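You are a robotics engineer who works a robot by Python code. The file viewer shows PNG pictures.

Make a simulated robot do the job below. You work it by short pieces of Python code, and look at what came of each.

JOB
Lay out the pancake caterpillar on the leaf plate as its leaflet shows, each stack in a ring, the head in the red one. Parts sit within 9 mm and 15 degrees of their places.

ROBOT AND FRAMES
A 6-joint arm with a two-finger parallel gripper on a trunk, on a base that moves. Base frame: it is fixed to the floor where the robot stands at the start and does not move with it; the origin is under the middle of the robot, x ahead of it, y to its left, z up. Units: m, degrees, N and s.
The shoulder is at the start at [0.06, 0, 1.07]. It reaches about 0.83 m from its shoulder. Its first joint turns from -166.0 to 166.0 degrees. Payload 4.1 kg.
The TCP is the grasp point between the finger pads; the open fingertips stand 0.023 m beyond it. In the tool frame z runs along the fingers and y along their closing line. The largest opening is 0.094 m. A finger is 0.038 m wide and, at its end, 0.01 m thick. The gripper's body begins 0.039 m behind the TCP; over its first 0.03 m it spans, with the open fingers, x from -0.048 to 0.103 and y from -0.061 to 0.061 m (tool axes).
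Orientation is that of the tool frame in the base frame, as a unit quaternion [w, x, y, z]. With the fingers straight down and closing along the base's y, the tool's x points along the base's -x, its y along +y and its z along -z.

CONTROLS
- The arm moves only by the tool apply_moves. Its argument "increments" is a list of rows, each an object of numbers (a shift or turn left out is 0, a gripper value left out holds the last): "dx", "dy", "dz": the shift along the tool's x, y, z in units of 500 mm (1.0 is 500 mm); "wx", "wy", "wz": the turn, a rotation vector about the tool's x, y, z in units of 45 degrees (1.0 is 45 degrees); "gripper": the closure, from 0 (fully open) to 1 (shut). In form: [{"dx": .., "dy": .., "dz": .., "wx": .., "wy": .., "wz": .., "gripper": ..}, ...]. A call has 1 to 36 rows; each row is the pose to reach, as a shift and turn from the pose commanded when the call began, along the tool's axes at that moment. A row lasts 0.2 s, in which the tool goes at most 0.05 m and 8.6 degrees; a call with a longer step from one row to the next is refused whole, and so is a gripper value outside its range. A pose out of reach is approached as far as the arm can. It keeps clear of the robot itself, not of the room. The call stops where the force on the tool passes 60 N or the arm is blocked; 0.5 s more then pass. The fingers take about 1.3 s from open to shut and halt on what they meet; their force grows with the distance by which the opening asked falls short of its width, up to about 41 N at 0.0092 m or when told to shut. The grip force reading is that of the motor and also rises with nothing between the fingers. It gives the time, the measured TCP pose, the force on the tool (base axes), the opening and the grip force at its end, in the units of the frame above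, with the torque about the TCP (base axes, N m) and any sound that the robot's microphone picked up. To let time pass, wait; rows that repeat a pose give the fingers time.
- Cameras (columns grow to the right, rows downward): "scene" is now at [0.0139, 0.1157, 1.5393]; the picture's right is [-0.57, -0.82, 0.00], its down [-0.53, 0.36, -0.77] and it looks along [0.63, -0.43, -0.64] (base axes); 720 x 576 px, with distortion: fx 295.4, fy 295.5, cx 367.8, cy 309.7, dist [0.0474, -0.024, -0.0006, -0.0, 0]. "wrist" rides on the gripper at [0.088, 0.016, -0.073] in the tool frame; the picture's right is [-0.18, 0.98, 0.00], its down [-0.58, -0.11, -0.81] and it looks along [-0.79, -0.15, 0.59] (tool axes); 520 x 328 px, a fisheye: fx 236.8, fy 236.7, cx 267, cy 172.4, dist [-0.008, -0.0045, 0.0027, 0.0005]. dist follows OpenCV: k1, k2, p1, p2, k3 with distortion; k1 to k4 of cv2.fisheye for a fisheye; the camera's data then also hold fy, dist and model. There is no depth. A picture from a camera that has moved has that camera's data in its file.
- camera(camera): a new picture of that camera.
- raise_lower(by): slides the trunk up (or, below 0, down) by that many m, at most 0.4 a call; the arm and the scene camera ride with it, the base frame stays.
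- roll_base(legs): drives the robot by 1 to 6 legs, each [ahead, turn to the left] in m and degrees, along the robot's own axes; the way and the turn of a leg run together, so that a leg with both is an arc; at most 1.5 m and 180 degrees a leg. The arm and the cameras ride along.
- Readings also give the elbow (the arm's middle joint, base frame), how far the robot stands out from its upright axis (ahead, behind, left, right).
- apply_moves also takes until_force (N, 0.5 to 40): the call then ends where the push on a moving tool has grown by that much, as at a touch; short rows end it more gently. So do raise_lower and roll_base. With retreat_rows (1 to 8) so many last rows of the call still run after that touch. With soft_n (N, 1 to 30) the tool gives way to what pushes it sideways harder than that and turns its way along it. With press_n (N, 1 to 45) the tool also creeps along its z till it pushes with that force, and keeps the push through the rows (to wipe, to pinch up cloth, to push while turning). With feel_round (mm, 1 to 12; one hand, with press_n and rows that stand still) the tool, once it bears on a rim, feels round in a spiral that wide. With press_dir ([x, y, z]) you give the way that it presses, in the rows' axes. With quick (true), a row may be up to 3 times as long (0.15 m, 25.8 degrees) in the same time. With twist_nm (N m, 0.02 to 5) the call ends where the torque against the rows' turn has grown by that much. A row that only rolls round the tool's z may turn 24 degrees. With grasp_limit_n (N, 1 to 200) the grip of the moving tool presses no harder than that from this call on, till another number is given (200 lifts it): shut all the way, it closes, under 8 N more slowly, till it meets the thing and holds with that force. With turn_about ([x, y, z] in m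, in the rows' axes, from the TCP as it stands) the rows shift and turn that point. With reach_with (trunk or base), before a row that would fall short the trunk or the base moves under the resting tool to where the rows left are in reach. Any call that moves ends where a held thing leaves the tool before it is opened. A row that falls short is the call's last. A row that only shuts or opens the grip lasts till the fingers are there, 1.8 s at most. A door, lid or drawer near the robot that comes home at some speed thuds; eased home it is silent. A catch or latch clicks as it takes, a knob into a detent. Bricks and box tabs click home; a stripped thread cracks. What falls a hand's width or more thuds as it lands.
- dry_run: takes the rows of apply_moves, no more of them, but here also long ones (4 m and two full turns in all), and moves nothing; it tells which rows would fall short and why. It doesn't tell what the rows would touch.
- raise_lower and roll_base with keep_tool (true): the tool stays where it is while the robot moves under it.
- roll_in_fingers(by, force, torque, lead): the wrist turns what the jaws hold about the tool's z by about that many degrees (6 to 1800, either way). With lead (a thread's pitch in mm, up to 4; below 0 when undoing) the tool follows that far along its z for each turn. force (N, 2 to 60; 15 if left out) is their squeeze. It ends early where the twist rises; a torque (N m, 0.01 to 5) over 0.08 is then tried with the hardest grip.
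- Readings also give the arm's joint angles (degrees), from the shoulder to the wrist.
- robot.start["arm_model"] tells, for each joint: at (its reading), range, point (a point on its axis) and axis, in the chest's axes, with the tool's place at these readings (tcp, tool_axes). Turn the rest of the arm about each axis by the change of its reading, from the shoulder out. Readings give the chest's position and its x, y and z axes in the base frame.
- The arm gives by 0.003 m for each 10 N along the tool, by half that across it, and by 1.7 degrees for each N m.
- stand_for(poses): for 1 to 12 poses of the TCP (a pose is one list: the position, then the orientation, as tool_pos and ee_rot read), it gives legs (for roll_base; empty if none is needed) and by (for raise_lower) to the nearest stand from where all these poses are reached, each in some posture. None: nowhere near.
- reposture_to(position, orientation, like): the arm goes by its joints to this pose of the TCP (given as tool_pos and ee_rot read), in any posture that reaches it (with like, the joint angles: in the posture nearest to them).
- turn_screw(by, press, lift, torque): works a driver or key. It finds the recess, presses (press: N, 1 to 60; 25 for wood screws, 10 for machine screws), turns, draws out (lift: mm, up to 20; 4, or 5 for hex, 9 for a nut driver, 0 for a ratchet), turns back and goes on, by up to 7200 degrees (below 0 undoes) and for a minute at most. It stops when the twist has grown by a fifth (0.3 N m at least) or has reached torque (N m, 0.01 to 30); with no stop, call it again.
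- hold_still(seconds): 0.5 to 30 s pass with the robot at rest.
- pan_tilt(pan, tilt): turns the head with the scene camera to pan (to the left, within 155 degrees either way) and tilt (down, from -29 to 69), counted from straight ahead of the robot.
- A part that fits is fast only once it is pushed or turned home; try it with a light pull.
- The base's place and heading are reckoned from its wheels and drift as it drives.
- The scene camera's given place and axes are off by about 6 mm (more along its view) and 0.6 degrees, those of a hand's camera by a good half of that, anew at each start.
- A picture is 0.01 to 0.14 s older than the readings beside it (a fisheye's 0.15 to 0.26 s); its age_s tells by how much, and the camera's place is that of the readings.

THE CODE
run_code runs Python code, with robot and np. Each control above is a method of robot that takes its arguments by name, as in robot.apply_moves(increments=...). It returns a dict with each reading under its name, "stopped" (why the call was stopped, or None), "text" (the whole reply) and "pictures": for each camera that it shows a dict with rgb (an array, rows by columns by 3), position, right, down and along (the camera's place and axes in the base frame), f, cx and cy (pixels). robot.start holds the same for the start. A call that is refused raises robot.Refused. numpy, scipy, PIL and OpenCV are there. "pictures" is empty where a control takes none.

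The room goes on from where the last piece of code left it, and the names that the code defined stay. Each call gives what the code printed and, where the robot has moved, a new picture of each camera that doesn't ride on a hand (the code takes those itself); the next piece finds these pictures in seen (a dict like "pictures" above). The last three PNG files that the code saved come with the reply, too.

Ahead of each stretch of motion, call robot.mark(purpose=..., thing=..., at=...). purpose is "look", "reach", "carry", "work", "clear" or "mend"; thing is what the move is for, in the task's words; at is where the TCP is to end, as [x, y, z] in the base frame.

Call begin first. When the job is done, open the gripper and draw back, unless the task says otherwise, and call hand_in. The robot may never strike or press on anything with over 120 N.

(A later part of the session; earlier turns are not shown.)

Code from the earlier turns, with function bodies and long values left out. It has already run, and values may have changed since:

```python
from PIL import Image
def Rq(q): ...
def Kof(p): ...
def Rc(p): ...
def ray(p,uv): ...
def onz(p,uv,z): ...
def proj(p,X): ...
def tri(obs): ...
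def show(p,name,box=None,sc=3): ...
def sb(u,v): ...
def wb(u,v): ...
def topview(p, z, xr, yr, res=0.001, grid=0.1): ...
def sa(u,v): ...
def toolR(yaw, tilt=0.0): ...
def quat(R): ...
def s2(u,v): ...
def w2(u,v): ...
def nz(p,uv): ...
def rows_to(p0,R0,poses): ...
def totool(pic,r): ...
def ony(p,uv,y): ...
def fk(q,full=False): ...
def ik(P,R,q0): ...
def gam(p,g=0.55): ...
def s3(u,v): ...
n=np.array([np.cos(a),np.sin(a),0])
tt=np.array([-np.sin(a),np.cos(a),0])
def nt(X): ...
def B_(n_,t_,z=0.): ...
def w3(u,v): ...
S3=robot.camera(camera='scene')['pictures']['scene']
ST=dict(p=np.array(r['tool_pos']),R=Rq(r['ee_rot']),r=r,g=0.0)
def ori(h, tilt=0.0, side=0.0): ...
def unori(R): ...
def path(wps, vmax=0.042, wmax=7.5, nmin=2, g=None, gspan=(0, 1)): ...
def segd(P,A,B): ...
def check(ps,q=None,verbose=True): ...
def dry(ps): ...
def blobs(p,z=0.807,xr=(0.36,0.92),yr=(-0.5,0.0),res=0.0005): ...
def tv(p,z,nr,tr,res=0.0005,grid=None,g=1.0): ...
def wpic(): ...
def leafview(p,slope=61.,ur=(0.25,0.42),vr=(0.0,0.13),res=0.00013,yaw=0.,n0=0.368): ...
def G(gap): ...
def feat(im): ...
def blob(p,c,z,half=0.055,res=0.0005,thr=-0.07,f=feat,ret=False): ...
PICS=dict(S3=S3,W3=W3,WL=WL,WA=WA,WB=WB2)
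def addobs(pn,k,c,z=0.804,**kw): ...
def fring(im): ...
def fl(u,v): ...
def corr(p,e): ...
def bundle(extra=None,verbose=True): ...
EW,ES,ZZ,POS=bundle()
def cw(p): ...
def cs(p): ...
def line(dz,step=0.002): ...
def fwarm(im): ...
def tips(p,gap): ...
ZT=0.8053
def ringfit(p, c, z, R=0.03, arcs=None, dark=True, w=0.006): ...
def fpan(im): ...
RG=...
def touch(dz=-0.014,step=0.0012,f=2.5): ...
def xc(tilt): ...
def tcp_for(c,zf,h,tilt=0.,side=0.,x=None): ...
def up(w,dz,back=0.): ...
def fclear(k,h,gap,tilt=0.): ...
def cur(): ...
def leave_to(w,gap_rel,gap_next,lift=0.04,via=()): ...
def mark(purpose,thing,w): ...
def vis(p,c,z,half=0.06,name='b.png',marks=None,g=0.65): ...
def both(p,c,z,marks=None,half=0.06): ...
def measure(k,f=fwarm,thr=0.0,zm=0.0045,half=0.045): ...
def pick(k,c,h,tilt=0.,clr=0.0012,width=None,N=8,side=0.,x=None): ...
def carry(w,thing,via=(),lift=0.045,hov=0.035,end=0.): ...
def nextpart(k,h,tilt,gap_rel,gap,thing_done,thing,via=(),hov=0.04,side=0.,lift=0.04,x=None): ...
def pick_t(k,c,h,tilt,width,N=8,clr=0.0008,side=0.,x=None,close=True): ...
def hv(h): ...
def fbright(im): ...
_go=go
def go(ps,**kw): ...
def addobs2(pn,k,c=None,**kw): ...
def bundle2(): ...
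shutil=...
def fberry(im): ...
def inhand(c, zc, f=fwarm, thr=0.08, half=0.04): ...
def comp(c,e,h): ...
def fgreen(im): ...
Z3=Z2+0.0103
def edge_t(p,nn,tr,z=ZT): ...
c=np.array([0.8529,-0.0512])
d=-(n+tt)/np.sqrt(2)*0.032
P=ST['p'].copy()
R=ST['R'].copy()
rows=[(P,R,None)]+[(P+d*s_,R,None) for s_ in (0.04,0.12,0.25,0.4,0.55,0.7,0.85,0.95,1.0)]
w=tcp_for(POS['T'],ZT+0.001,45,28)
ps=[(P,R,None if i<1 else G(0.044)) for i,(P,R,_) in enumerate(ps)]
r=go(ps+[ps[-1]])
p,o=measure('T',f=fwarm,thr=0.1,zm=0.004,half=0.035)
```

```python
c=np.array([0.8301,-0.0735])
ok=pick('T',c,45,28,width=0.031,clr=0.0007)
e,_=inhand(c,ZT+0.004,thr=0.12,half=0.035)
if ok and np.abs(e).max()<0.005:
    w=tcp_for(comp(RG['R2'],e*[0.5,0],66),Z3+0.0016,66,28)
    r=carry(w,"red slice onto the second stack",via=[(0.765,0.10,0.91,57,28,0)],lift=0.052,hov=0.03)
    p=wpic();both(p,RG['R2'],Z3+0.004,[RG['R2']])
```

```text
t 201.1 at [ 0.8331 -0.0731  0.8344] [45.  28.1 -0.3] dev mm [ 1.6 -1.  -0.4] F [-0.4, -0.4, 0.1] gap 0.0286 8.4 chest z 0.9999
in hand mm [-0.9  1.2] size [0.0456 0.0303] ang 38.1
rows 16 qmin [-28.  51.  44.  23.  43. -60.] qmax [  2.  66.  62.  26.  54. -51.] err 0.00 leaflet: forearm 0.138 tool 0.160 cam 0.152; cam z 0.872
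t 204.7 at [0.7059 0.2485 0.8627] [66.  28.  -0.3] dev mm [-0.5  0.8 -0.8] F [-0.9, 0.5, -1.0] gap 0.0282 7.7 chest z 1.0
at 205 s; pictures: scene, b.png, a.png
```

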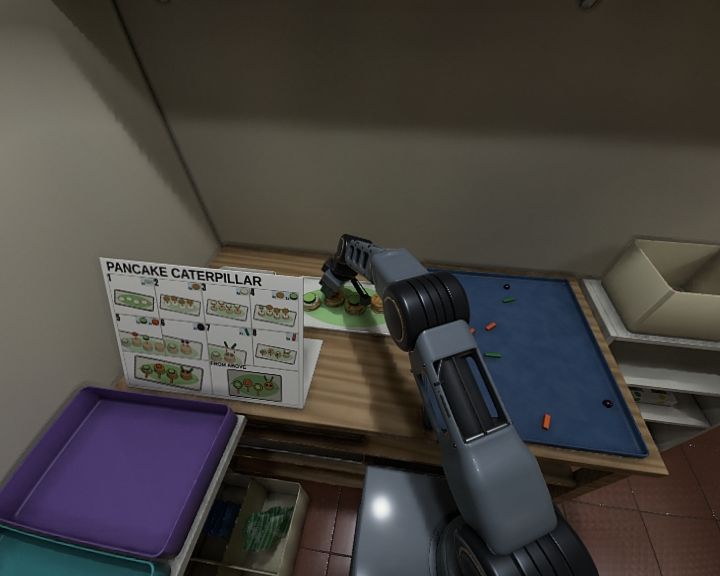

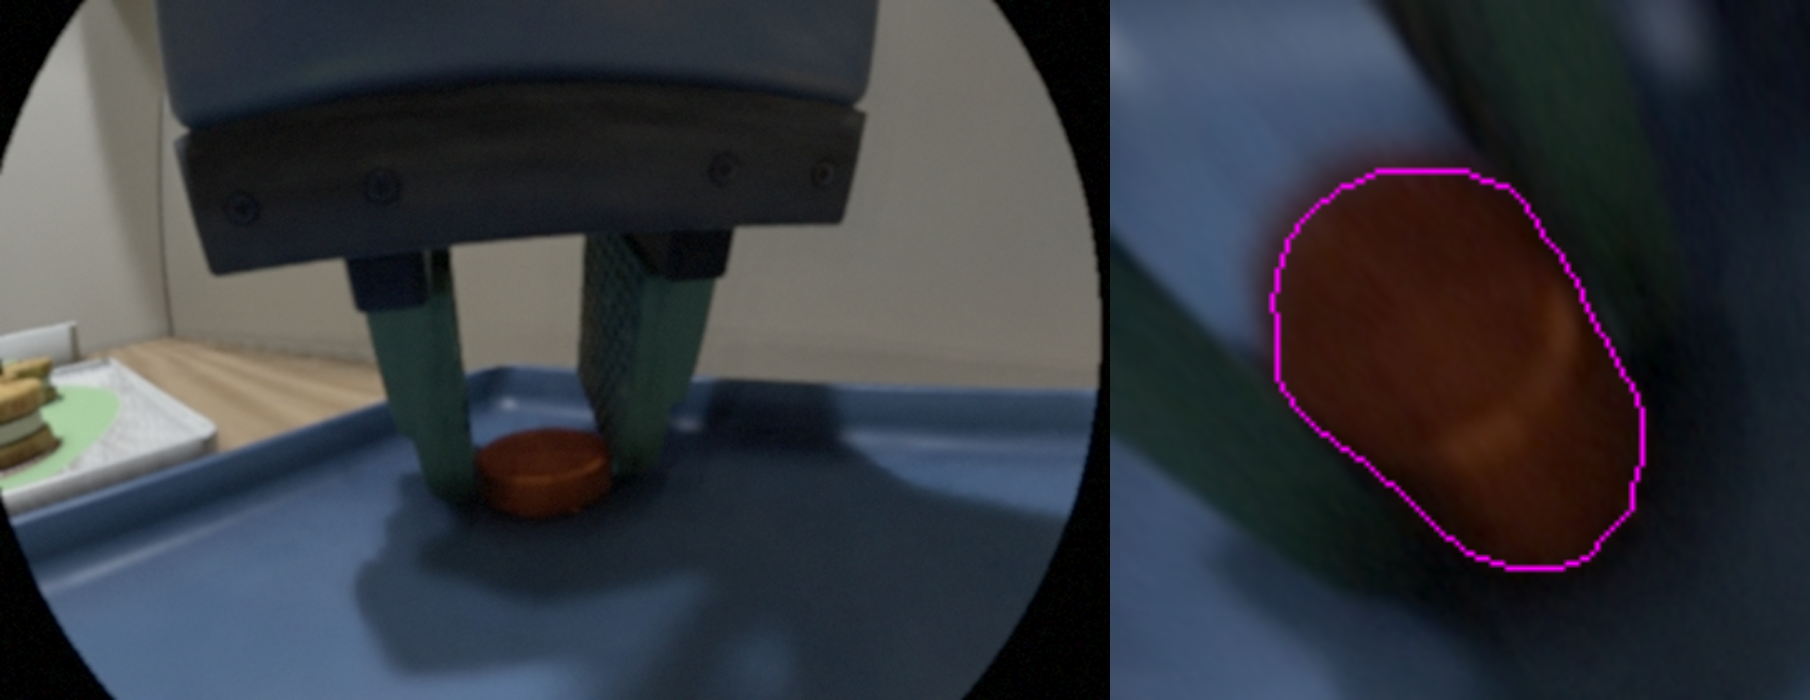

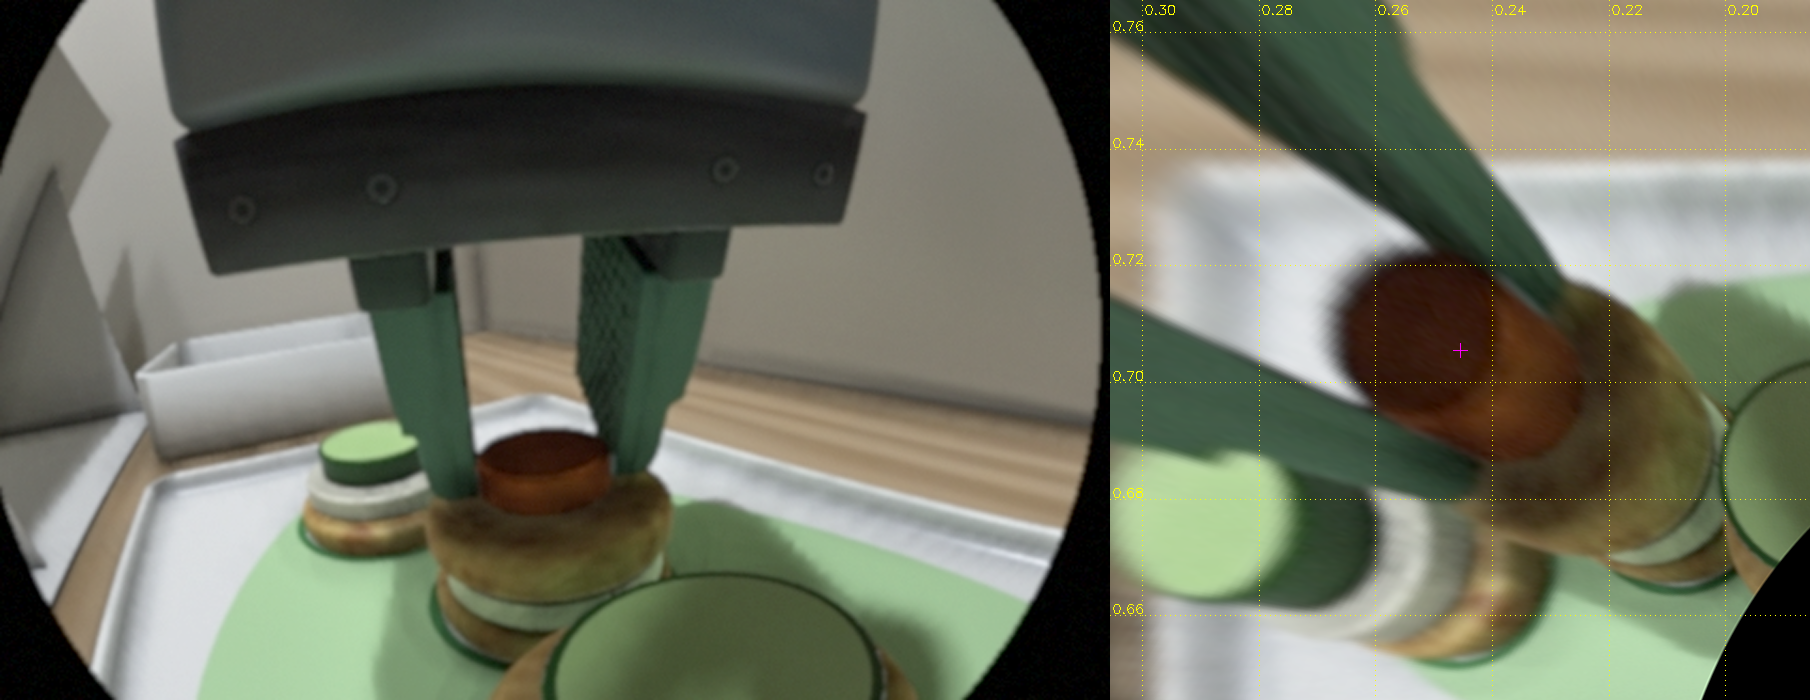

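```python
r=go([(ST['p']-np.array([0,0,0.001]),ST['R'],None)])
r=nextpart('B1',82,0,0.042,0.034,"red slice on the second stack","berry",via=[(0.68,0.10,0.908,70,22,0),(0.57,-0.19,0.90,77,8,0)],lift=0.034,hov=0.035,x=0.004)
p,o=measure('B1',f=fberry,thr=-0.01,zm=0.007,half=0.022)
```

```text
t 205.0 at [0.7059 0.2485 0.8626] [66.  28.  -0.3] dev mm [-0.3  0.5  0.4] F [0.6, 0.2, 2.0] gap 0.0282 7.4 chest z 1.0
rows 22 qmin [ -29.   23.   60.   -0.   43. -126.] qmax [ 44.  57. 110.  25.  49. -51.] err 0.00 leaflet: forearm 0.138 tool 0.159 cam 0.151; cam z 0.886
t 206.0 at [0.7062 0.2481 0.8626] [66.  28.  -0.3] dev mm [-0.1  0.1  0.4] F [-0.3, -0.4, 1.7] gap 0.0421 0.0 chest z 0.9999
t 210.7 at [ 0.4715 -0.4293  0.8643] [81.9 -0.  -0.5] dev mm [-0.5 -0.1 -0.2] F [-0.2, 0.5, 0.2] gap 0.0337 0.0 chest z 0.9999
B1 [ 0.4744 -0.4349] shift mm [ 2.9 -1.7] size [0.0197 0.0162] ang 72.0 False
at 211 s; pictures: scene, a.png
```

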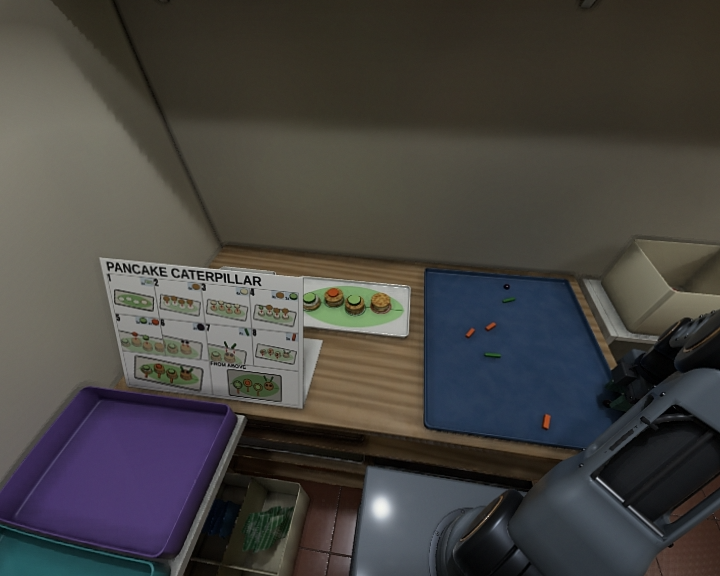

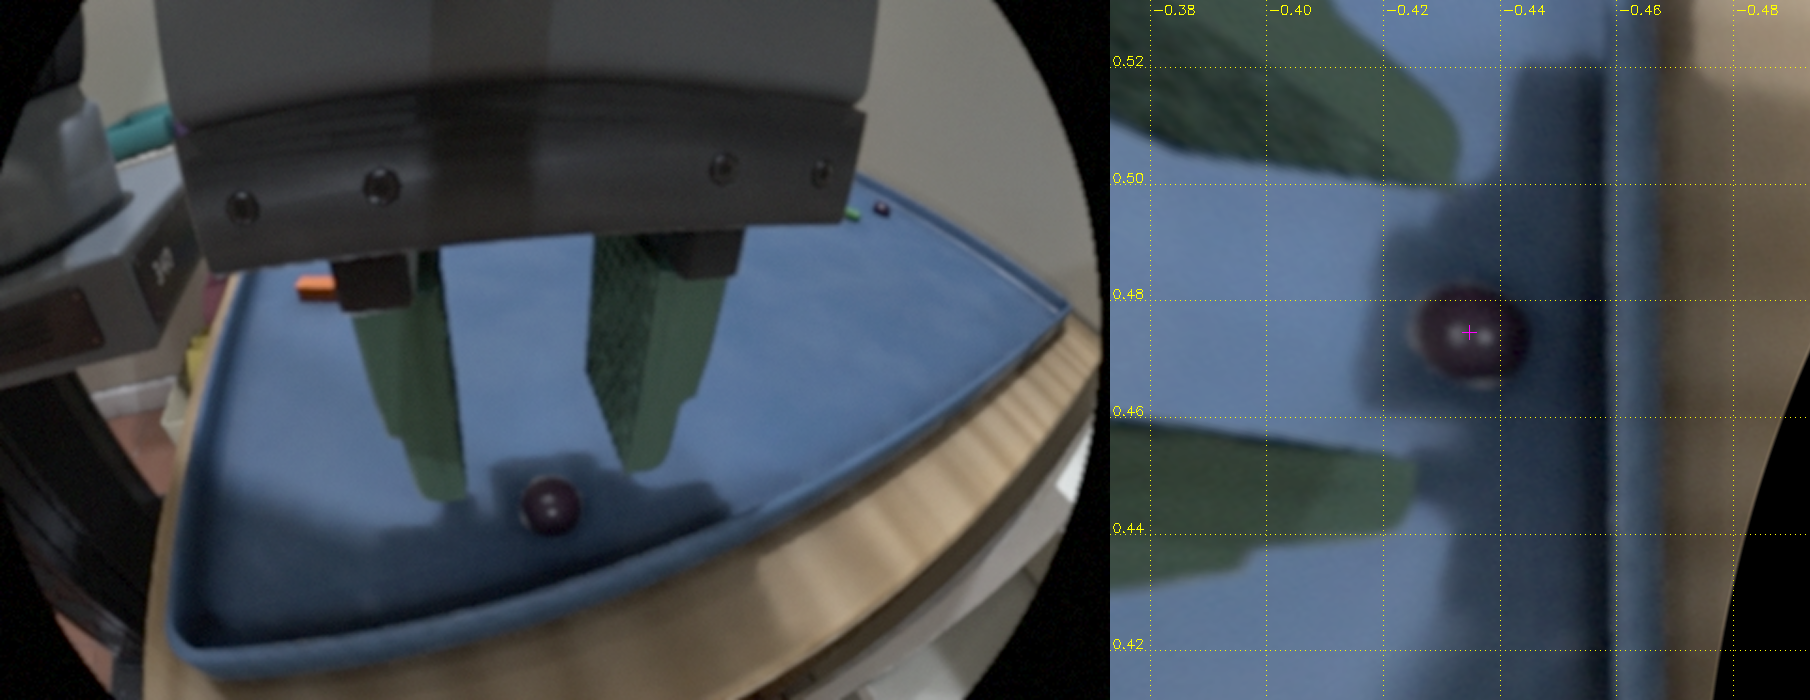

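```python
c=np.array([0.474,-0.4345])
ok=pick('B1',c,82,0,width=0.0155,clr=0.0015,N=6,x=0.005)
e,_=inhand(c,ZT+0.007,f=fberry,thr=-0.005,half=0.022)
HEAD=np.array([0.7030,0.1060])
EYE_R=HEAD+np.array([0.004,-0.0128]);EYE_L=HEAD+np.array([0.004,0.0128])
if ok and np.abs(e).max()<0.005:
    w=tcp_for(comp(EYE_R,e*[1,0],85),Z3+0.0022,85,0,x=0.005)
    r=carry(w,"berry onto the head, right eye",via=[(0.61,-0.13,0.905,84,0,0)],lift=0.05,hov=0.03)
    p=wpic();both(p,HEAD,Z3+0.007,[EYE_R,EYE_L],half=0.045)
```

```text
t 213.9 at [ 0.4753 -0.4296  0.8304] [81.9 -0.  -0.5] dev mm [ 0.6 -0.   0.6] F [-0.2, 1.1, -0.4] gap 0.0166 3.4 chest z 0.9999
in hand mm [-3.1 -0.3] size [0.0221 0.0118] ang 76.0
rows 22 qmin [ -21.   23.   57.   -0.   43. -126.] qmax [ 44.  56. 109.  -0.  69. -64.] err 0.00 leaflet: forearm 0.203 tool 0.214 cam 0.290; cam z 0.918
t 218.8 at [0.7094 0.1014 0.8584] [85.1  0.  -0.2] dev mm [1.7 0.2 0.1] F [0.2, 0.5, -0.5] gap 0.0163 5.3 chest z 0.9999
at 219 s; pictures: scene, b.png, a.png
```

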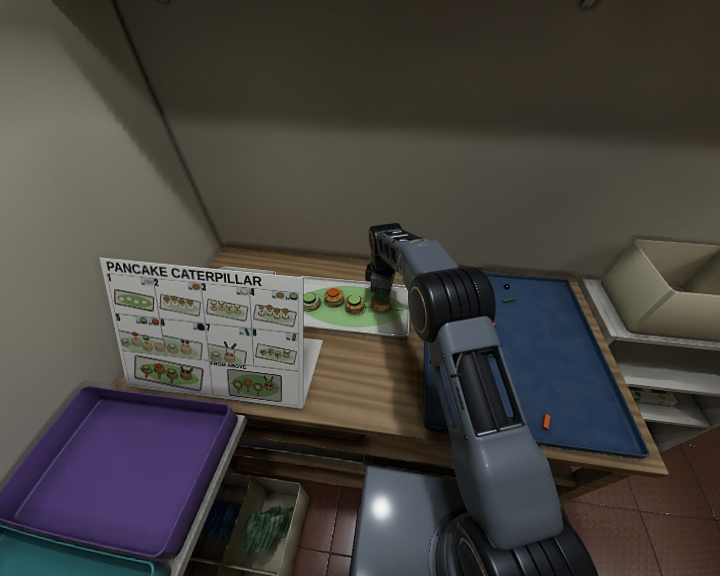

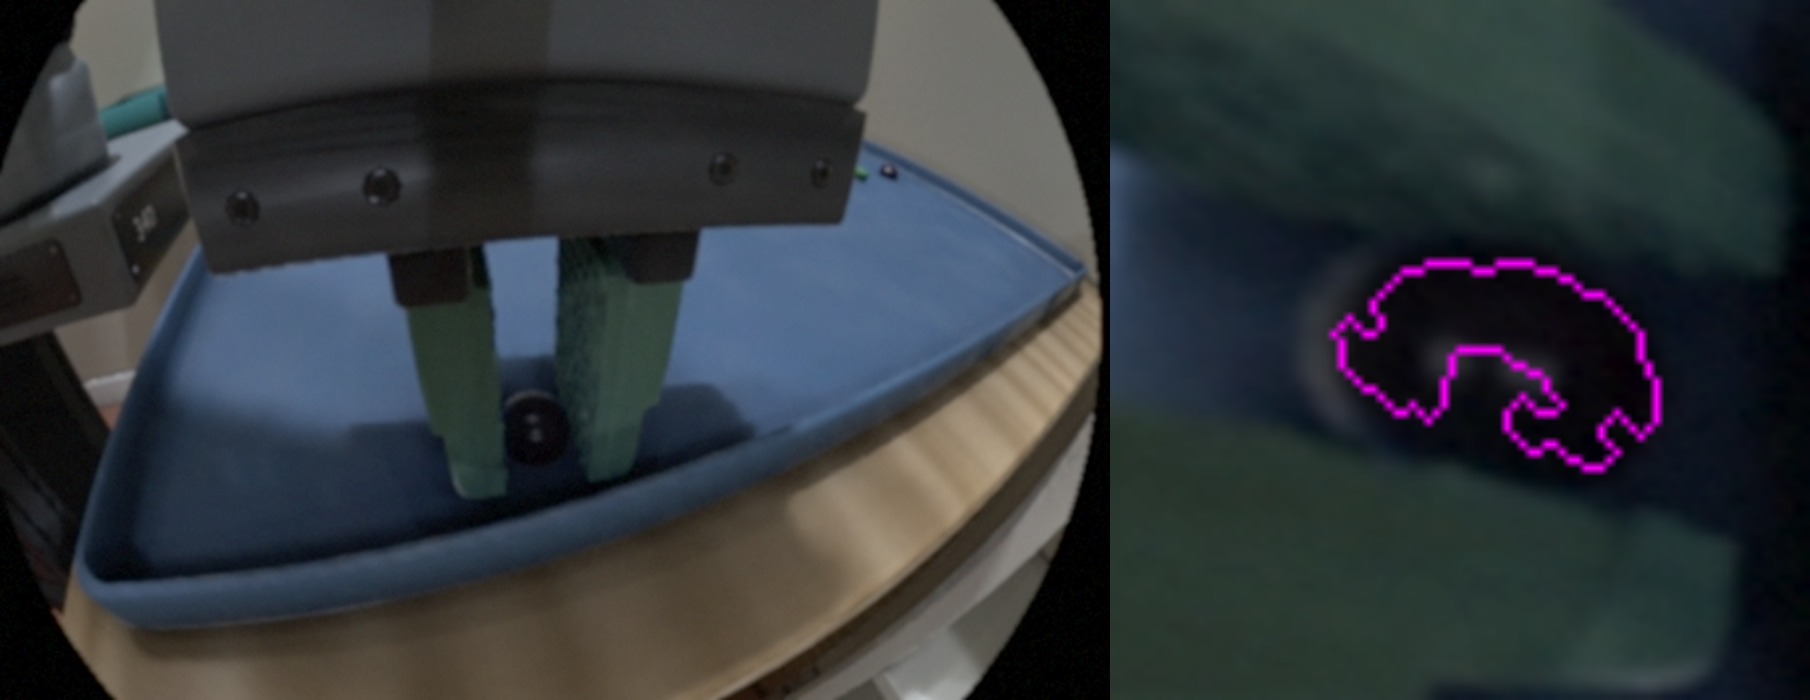

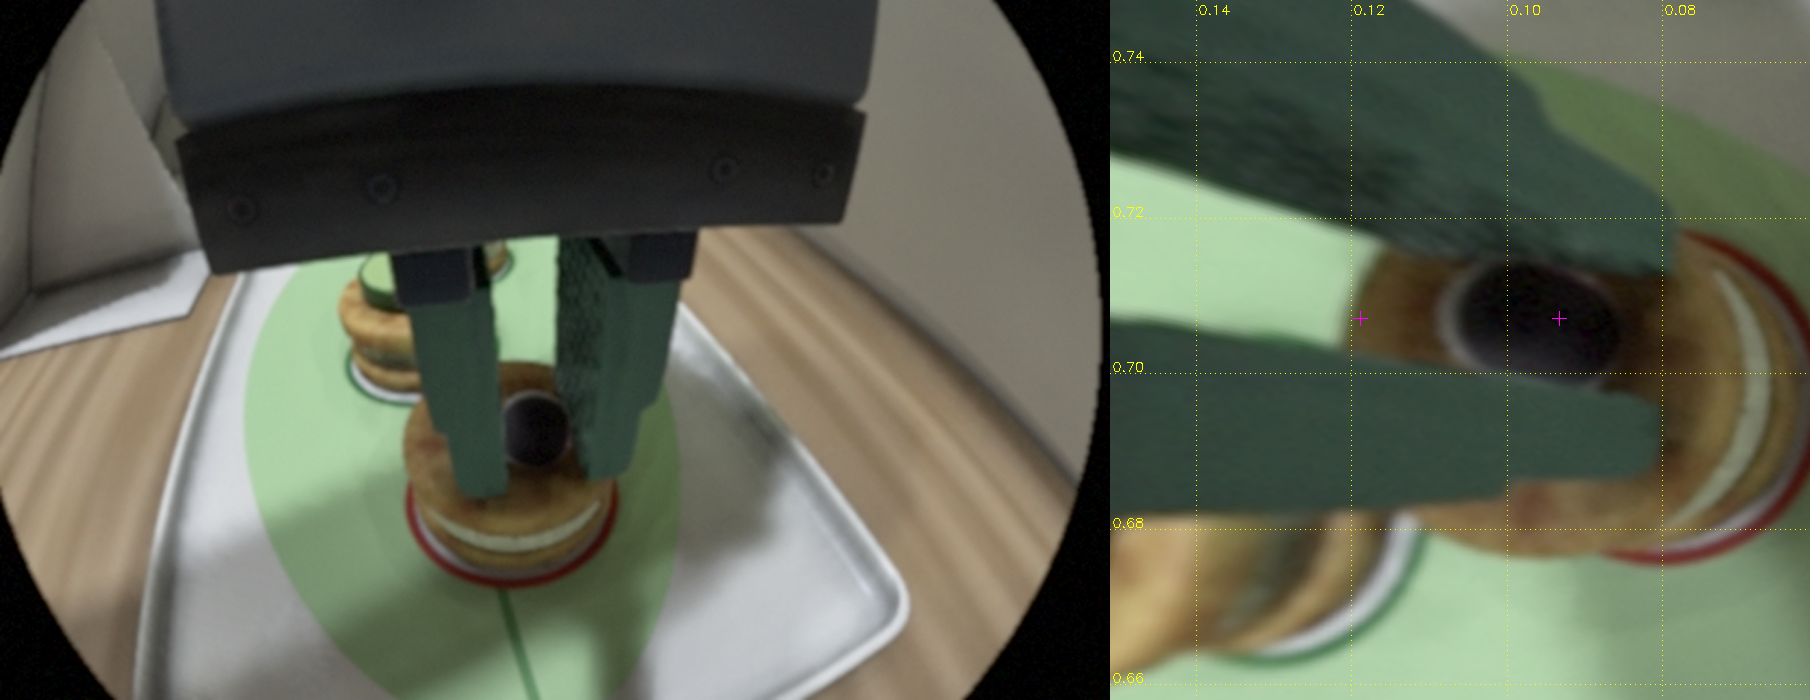

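```python
P=ST['p'].copy();d=-0.0037*tt;e=np.array([0,0,1.])
r=go([(P+0.0006*e+0.6*d,ST['R'],None),(P+0.0003*e+d,ST['R'],None),(P-0.0008*e+d,ST['R'],None)])
p=wpic();both(p,HEAD,Z3+0.007,[EYE_R,EYE_L],half=0.045);shutil.copy('a.png','b.png')
ob=blob(cw(PICS['WW3']),POS['B2'],ZT+0.007,half=0.022,f=fberry,thr=-0.02);print(ob);POS['B2']=np.array([0.8305,-0.2725])
print([(h,)+fclear('B2',h,0.032,25) for h in range(-15,91,15)])
r=nextpart('B2',22,26,0.028,0.032,"berry on the head","berry",via=[(0.765,-0.06,0.90,55,15,0)],lift=0.032,hov=0.032)
p,o=measure('B2',f=fberry,thr=-0.02,zm=0.007,half=0.022)
```

```text
t 219.7 at [0.7067 0.0988 0.8597] [85.1  0.  -0.2] dev mm [-1.7  1.2  2.2] F [0.3, -0.1, 1.4] gap 0.0163 5.5 chest z 1.0
{'c': array([ 0.8299, -0.277 ]), 'd': array([0.027 , 0.0157]), 'ang': np.float64(31.054882640046458), 'edge': np.False_}
[(-15, 8, 'rim'), (0, 14, 'rim'), (15, 8, 'rim'), (30, 4, 'rim'), (45, 2, 'rim'), (60, 3, 'rim'), (75, 6, 'rim'), (90, 11, 'rim')]
rows 14 qmin [-21.  51.  32.  -0.  55. -65.] qmax [ 17.  71.  61.  20.  69. -46.] err 0.00 leaflet: forearm 0.206 tool 0.217 cam 0.293; cam z 0.895
t 220.4 at [0.7067 0.0969 0.8567] [85.1  0.  -0.2] dev mm [-1.6 -0.7 -0.8] F [-0.3, -0.6, 0.0] gap 0.0282 0.1 chest z 0.9999
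t 223.6 at [ 0.8316 -0.2711  0.8671] [22.  25.9 -0.2] dev mm [-1.6  0.3  0. ] F [0.3, 0.2, -0.2] gap 0.0323 0.0 chest z 0.9999
B2 [ 0.8257 -0.2737] shift mm [-4.8 -1.2] size [0.0245 0.0168] ang 11.5 False
at 224 s; pictures: scene, b.png, a.png
```

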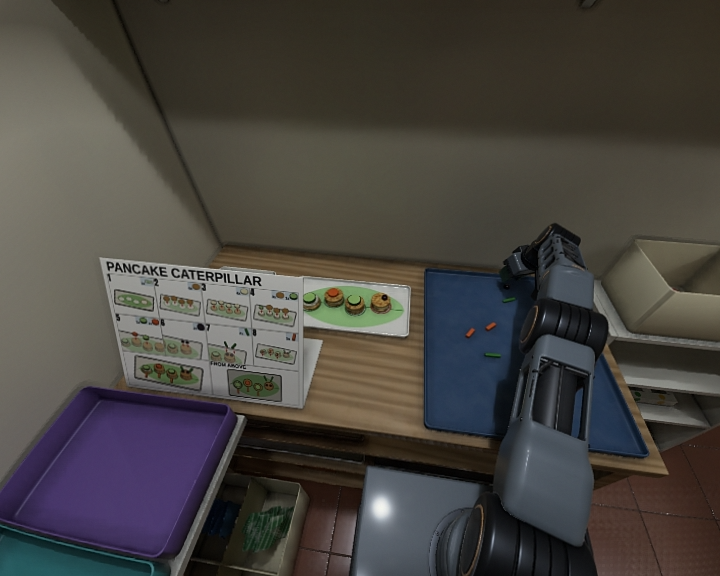

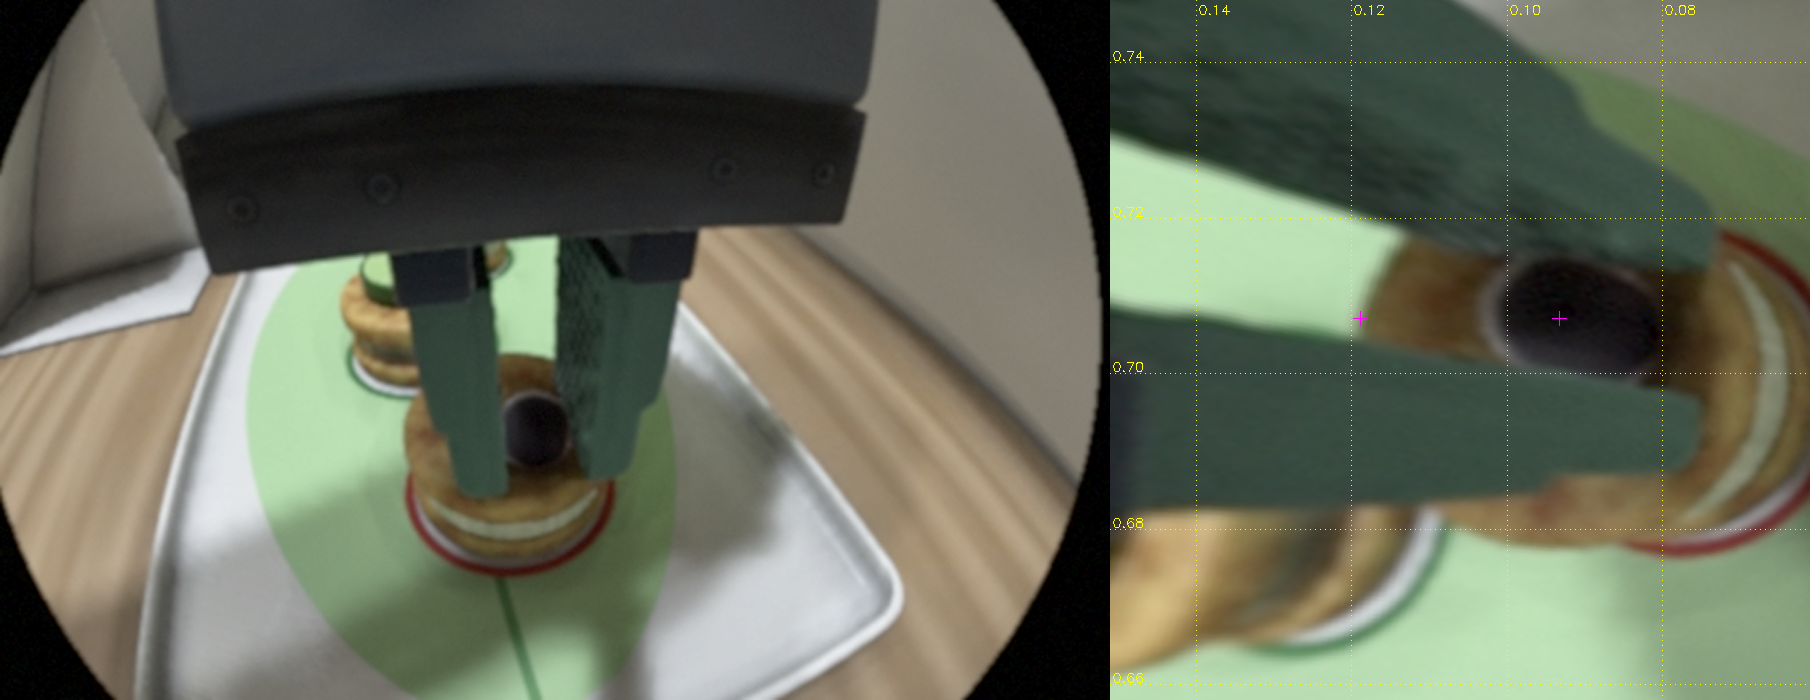

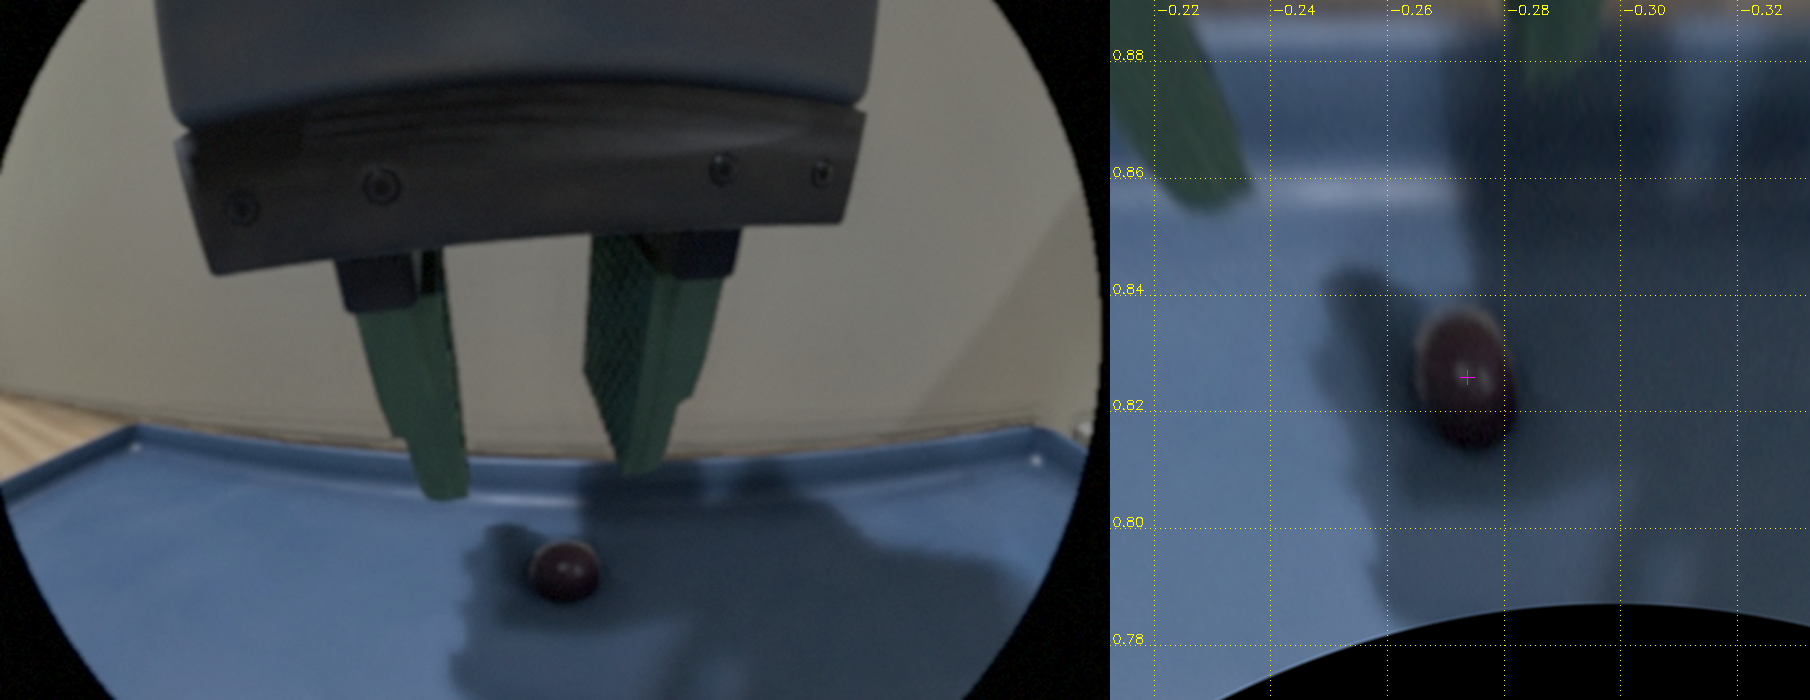

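```python
c=np.array([0.8278,-0.2738])
ok=pick('B2',c,22,26,width=0.016,clr=0.0008,N=6,x=0.0135)
p=wpic();both(p,c,ZT+0.0065,[c],half=0.04);shutil.copy('a.png','b.png')
if ok:
    w=tcp_for(EYE_L,Z3+0.0016,82,26,x=0.0135)
    r=carry(w,"berry onto the head, left eye",via=[(0.765,-0.04,0.912,58,26,0)],lift=0.052,hov=0.03,end=0.001)
    p=wpic();both(p,HEAD,Z3+0.0065,[EYE_R,EYE_L],half=0.045)
```

```text
t 227.3 at [ 0.8292 -0.2726  0.8357] [22.2 26.  -0.2] dev mm [-0.5  0.5  1. ] F [0.4, -0.1, -0.1] gap 0.0 19.3 chest z 0.9999
at 227 s; pictures: scene, a.png, b.png
```

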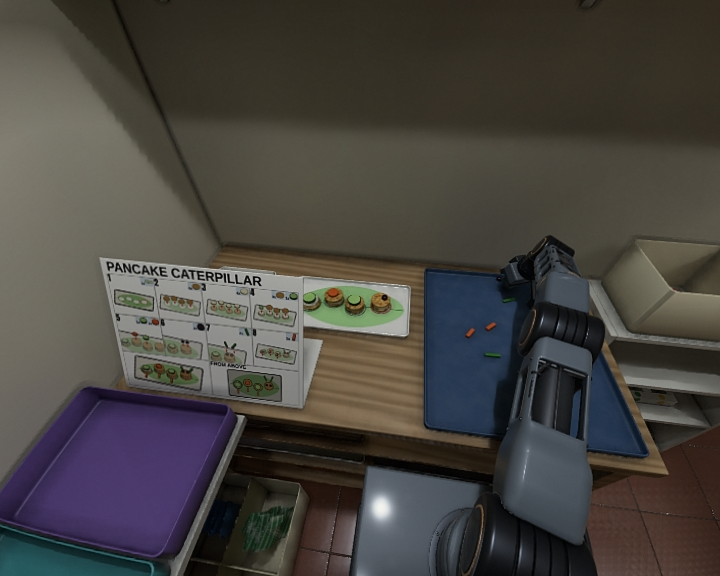

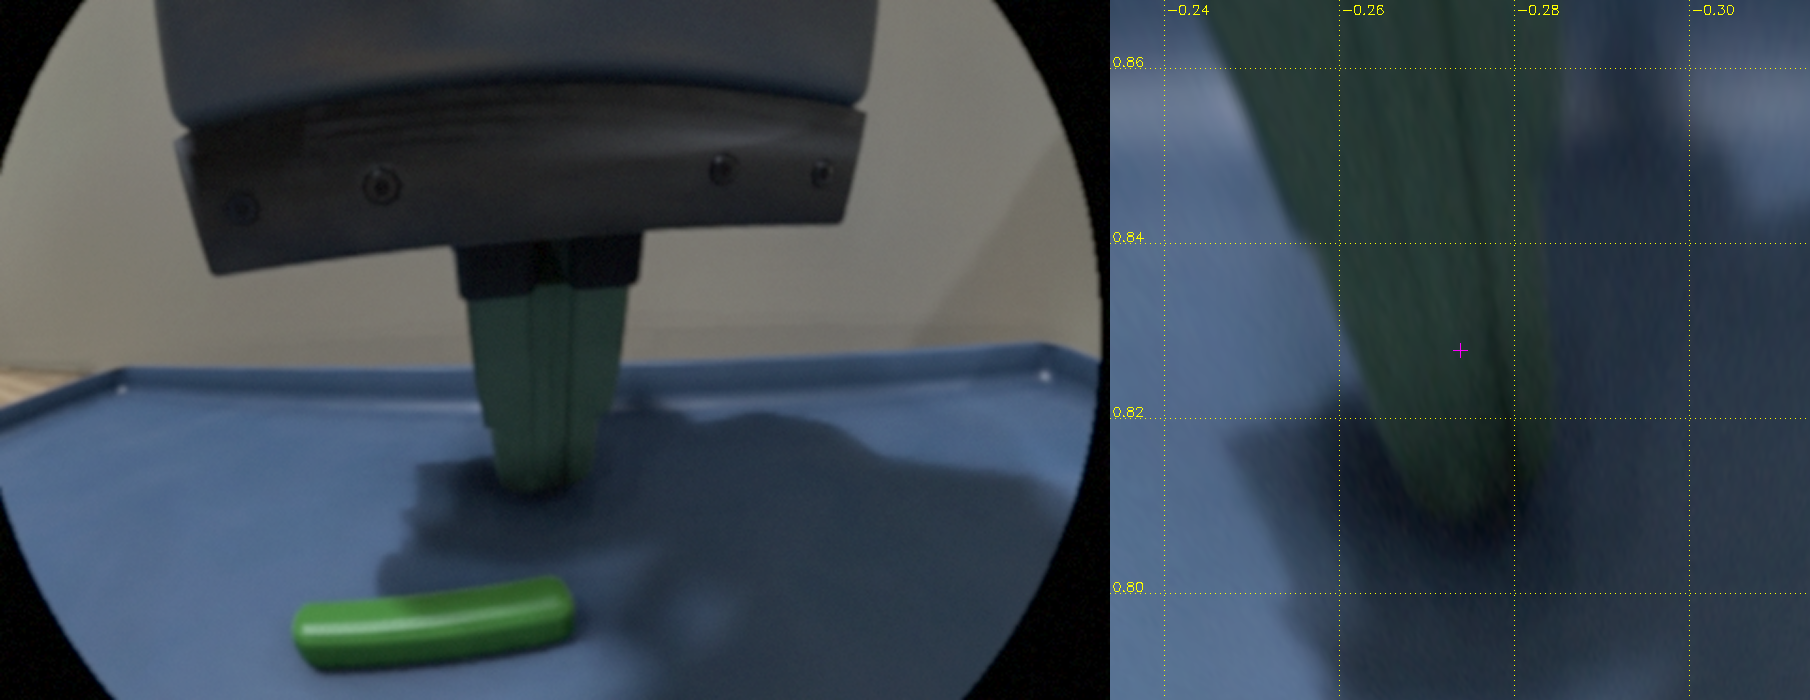

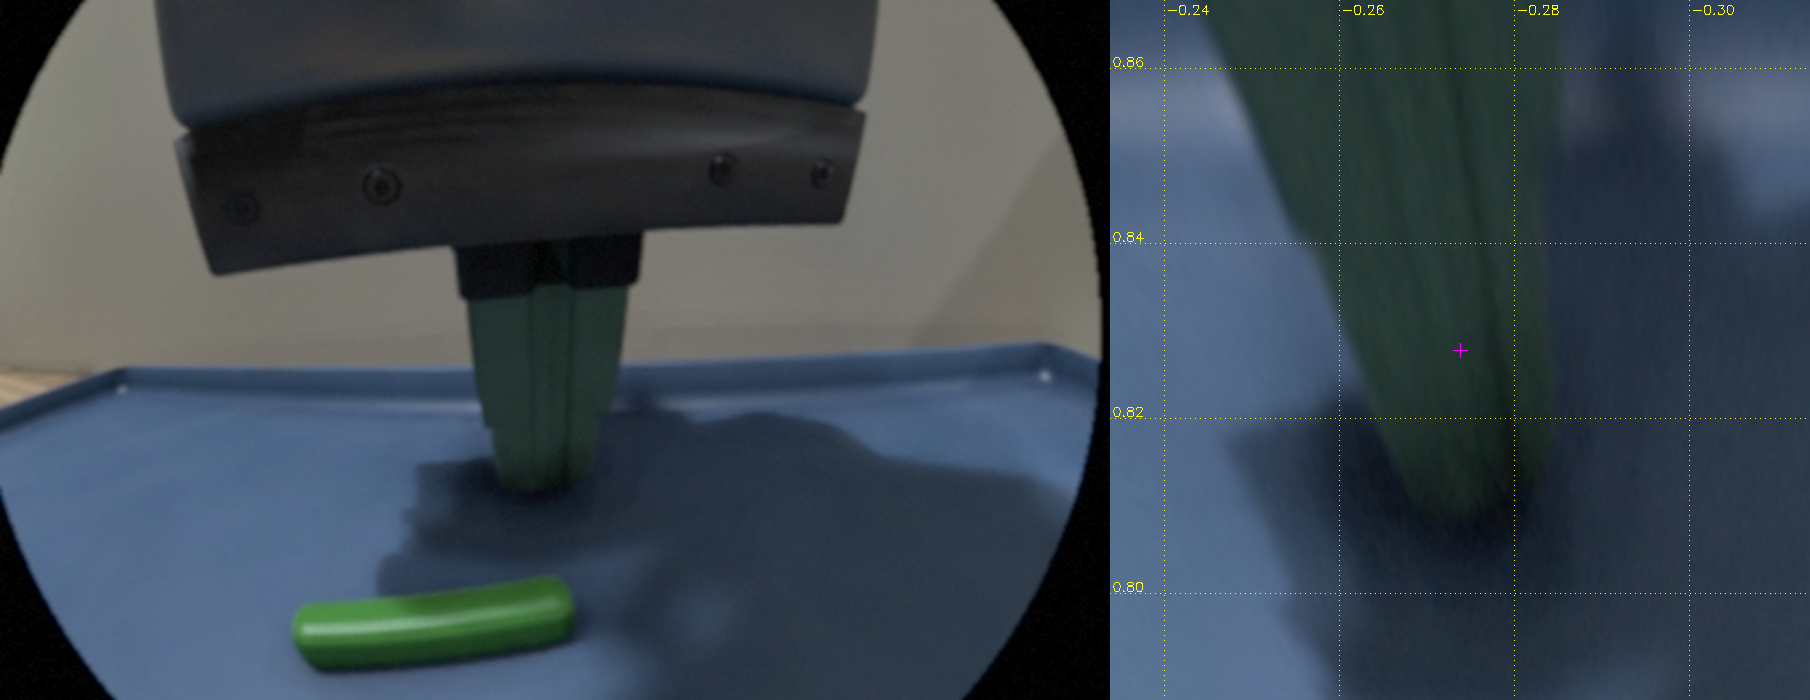

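```python
print(ST['r']['text'])
S5=robot.camera(camera='scene')['pictures']['scene']
show(gam(S5,0.6),'a.png',(400,220,660,470),5)
show(gam(p,0.5)[::-1,::-1],'b.png',(150,140,400,280),5.5)
```

```text
time: 227.3
tool_pos: [0.6934, -0.5301, 0.8357]
ee_rot: [0.225, -0.026, 0.974, 0.004]
wrist_force: [0.4, -0.1, -0.1]
mean force: [0.01, 0.05, -0.02]
moment: [0.01, 0.0, -0.02]
finger_gap: 0.0
grasp_force: 19.3
joint angles: [17.1, 72.4, 0.0, 34.9, 20.0, 53.7, -48.7]
elbow: [0.3481, -0.3356, 1.0575]
joints allow a turn about the tool's z of: [220.0, -120.0]
trunk travel left (down, up): [-0.43, 0.16]
robot x, y, heading: [0.0443, -0.1345, -19.6]
stands out: [0.772, 0.263, 0.288, 0.268]
chest position: [0.0443, -0.1338, 0.9999]
chest axes: [[0.9433, -0.3319, 0.0], [0.3319, 0.9433, 0.0], [0.0, 0.0, 1.0]]
head pan, tilt: [8.0, 48.0]
at 227 s; pictures: a.png, b.png
```

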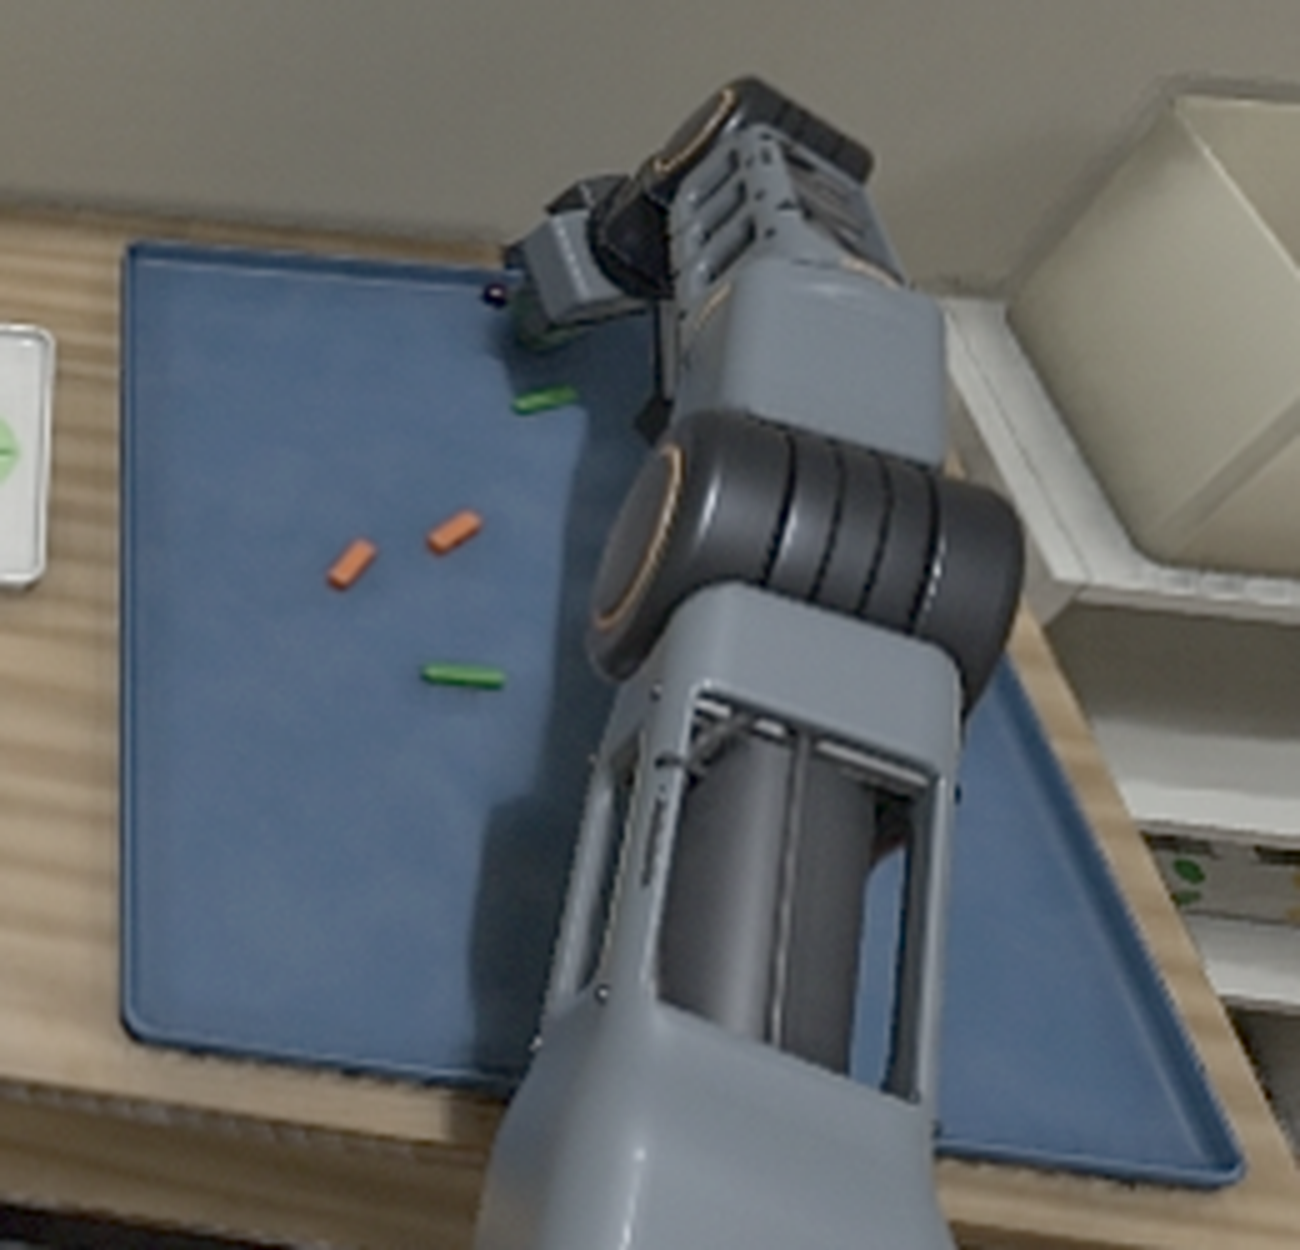

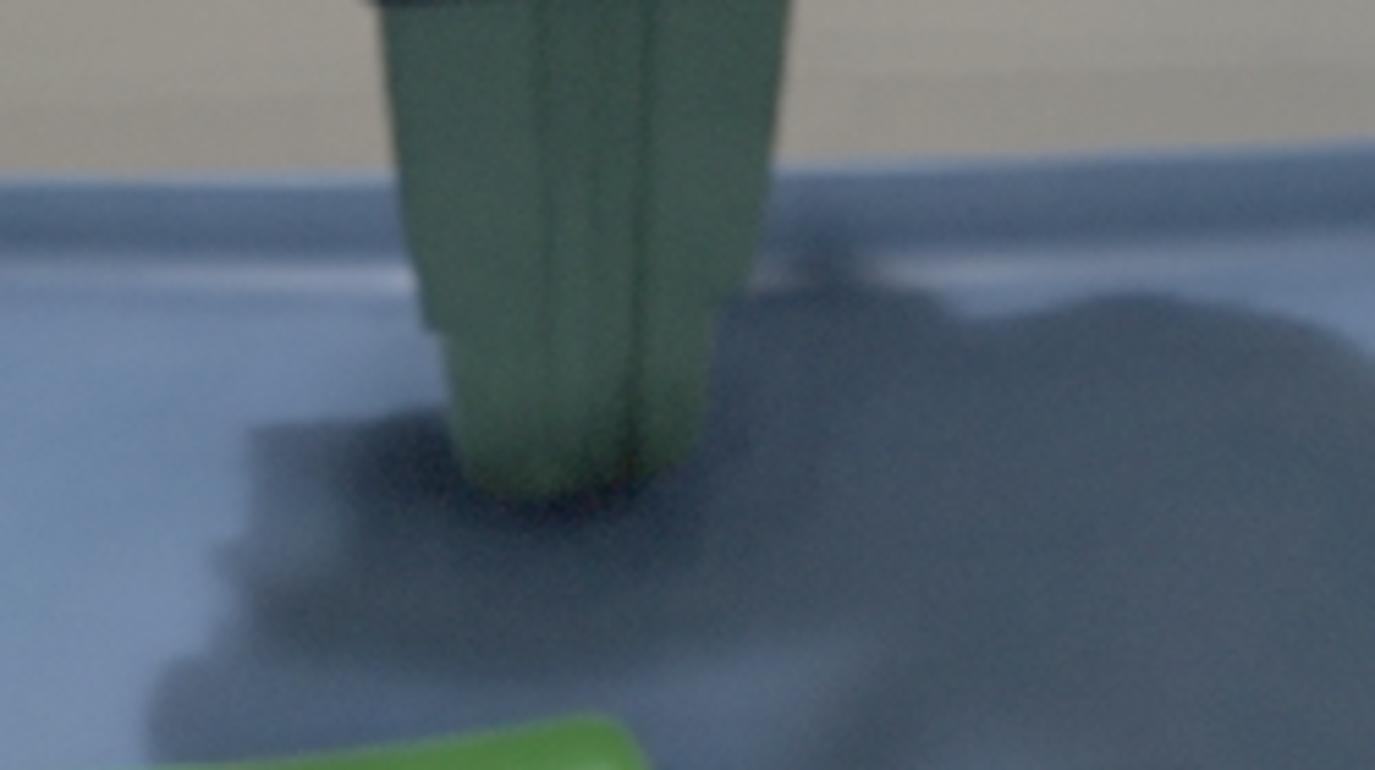

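```python
def fdark(im): return 0.16-im.astype(float)[...,2]/255.
for S_,c_ in ((S3,(0.83,-0.274)),(S5,(0.862,-0.252))):
    o=blob(cs(S_),c_,ZT+0.006,half=0.02,f=fdark,thr=0.0,res=0.0003);print(o)
Image.fromarray(np.hstack([tv(cs(S3),ZT+0.006,(0.75,0.91),(-0.31,-0.19),0.0002,0.02,0.6),tv(cs(S5),ZT+0.006,(0.75,0.91),(-0.31,-0.19),0.0002,0.02,0.6)])).save('a.png')
```

```text
{'c': array([ 0.8291, -0.2713]), 'd': array([0.026 , 0.0176]), 'ang': np.float64(-23.96236692195953), 'edge': np.False_}
{'c': array([ 0.8647, -0.257 ]), 'd': array([0.05 , 0.033]), 'ang': np.float64(32.645199769146814), 'edge': np.True_}
at 227 s; pictures: a.png
```

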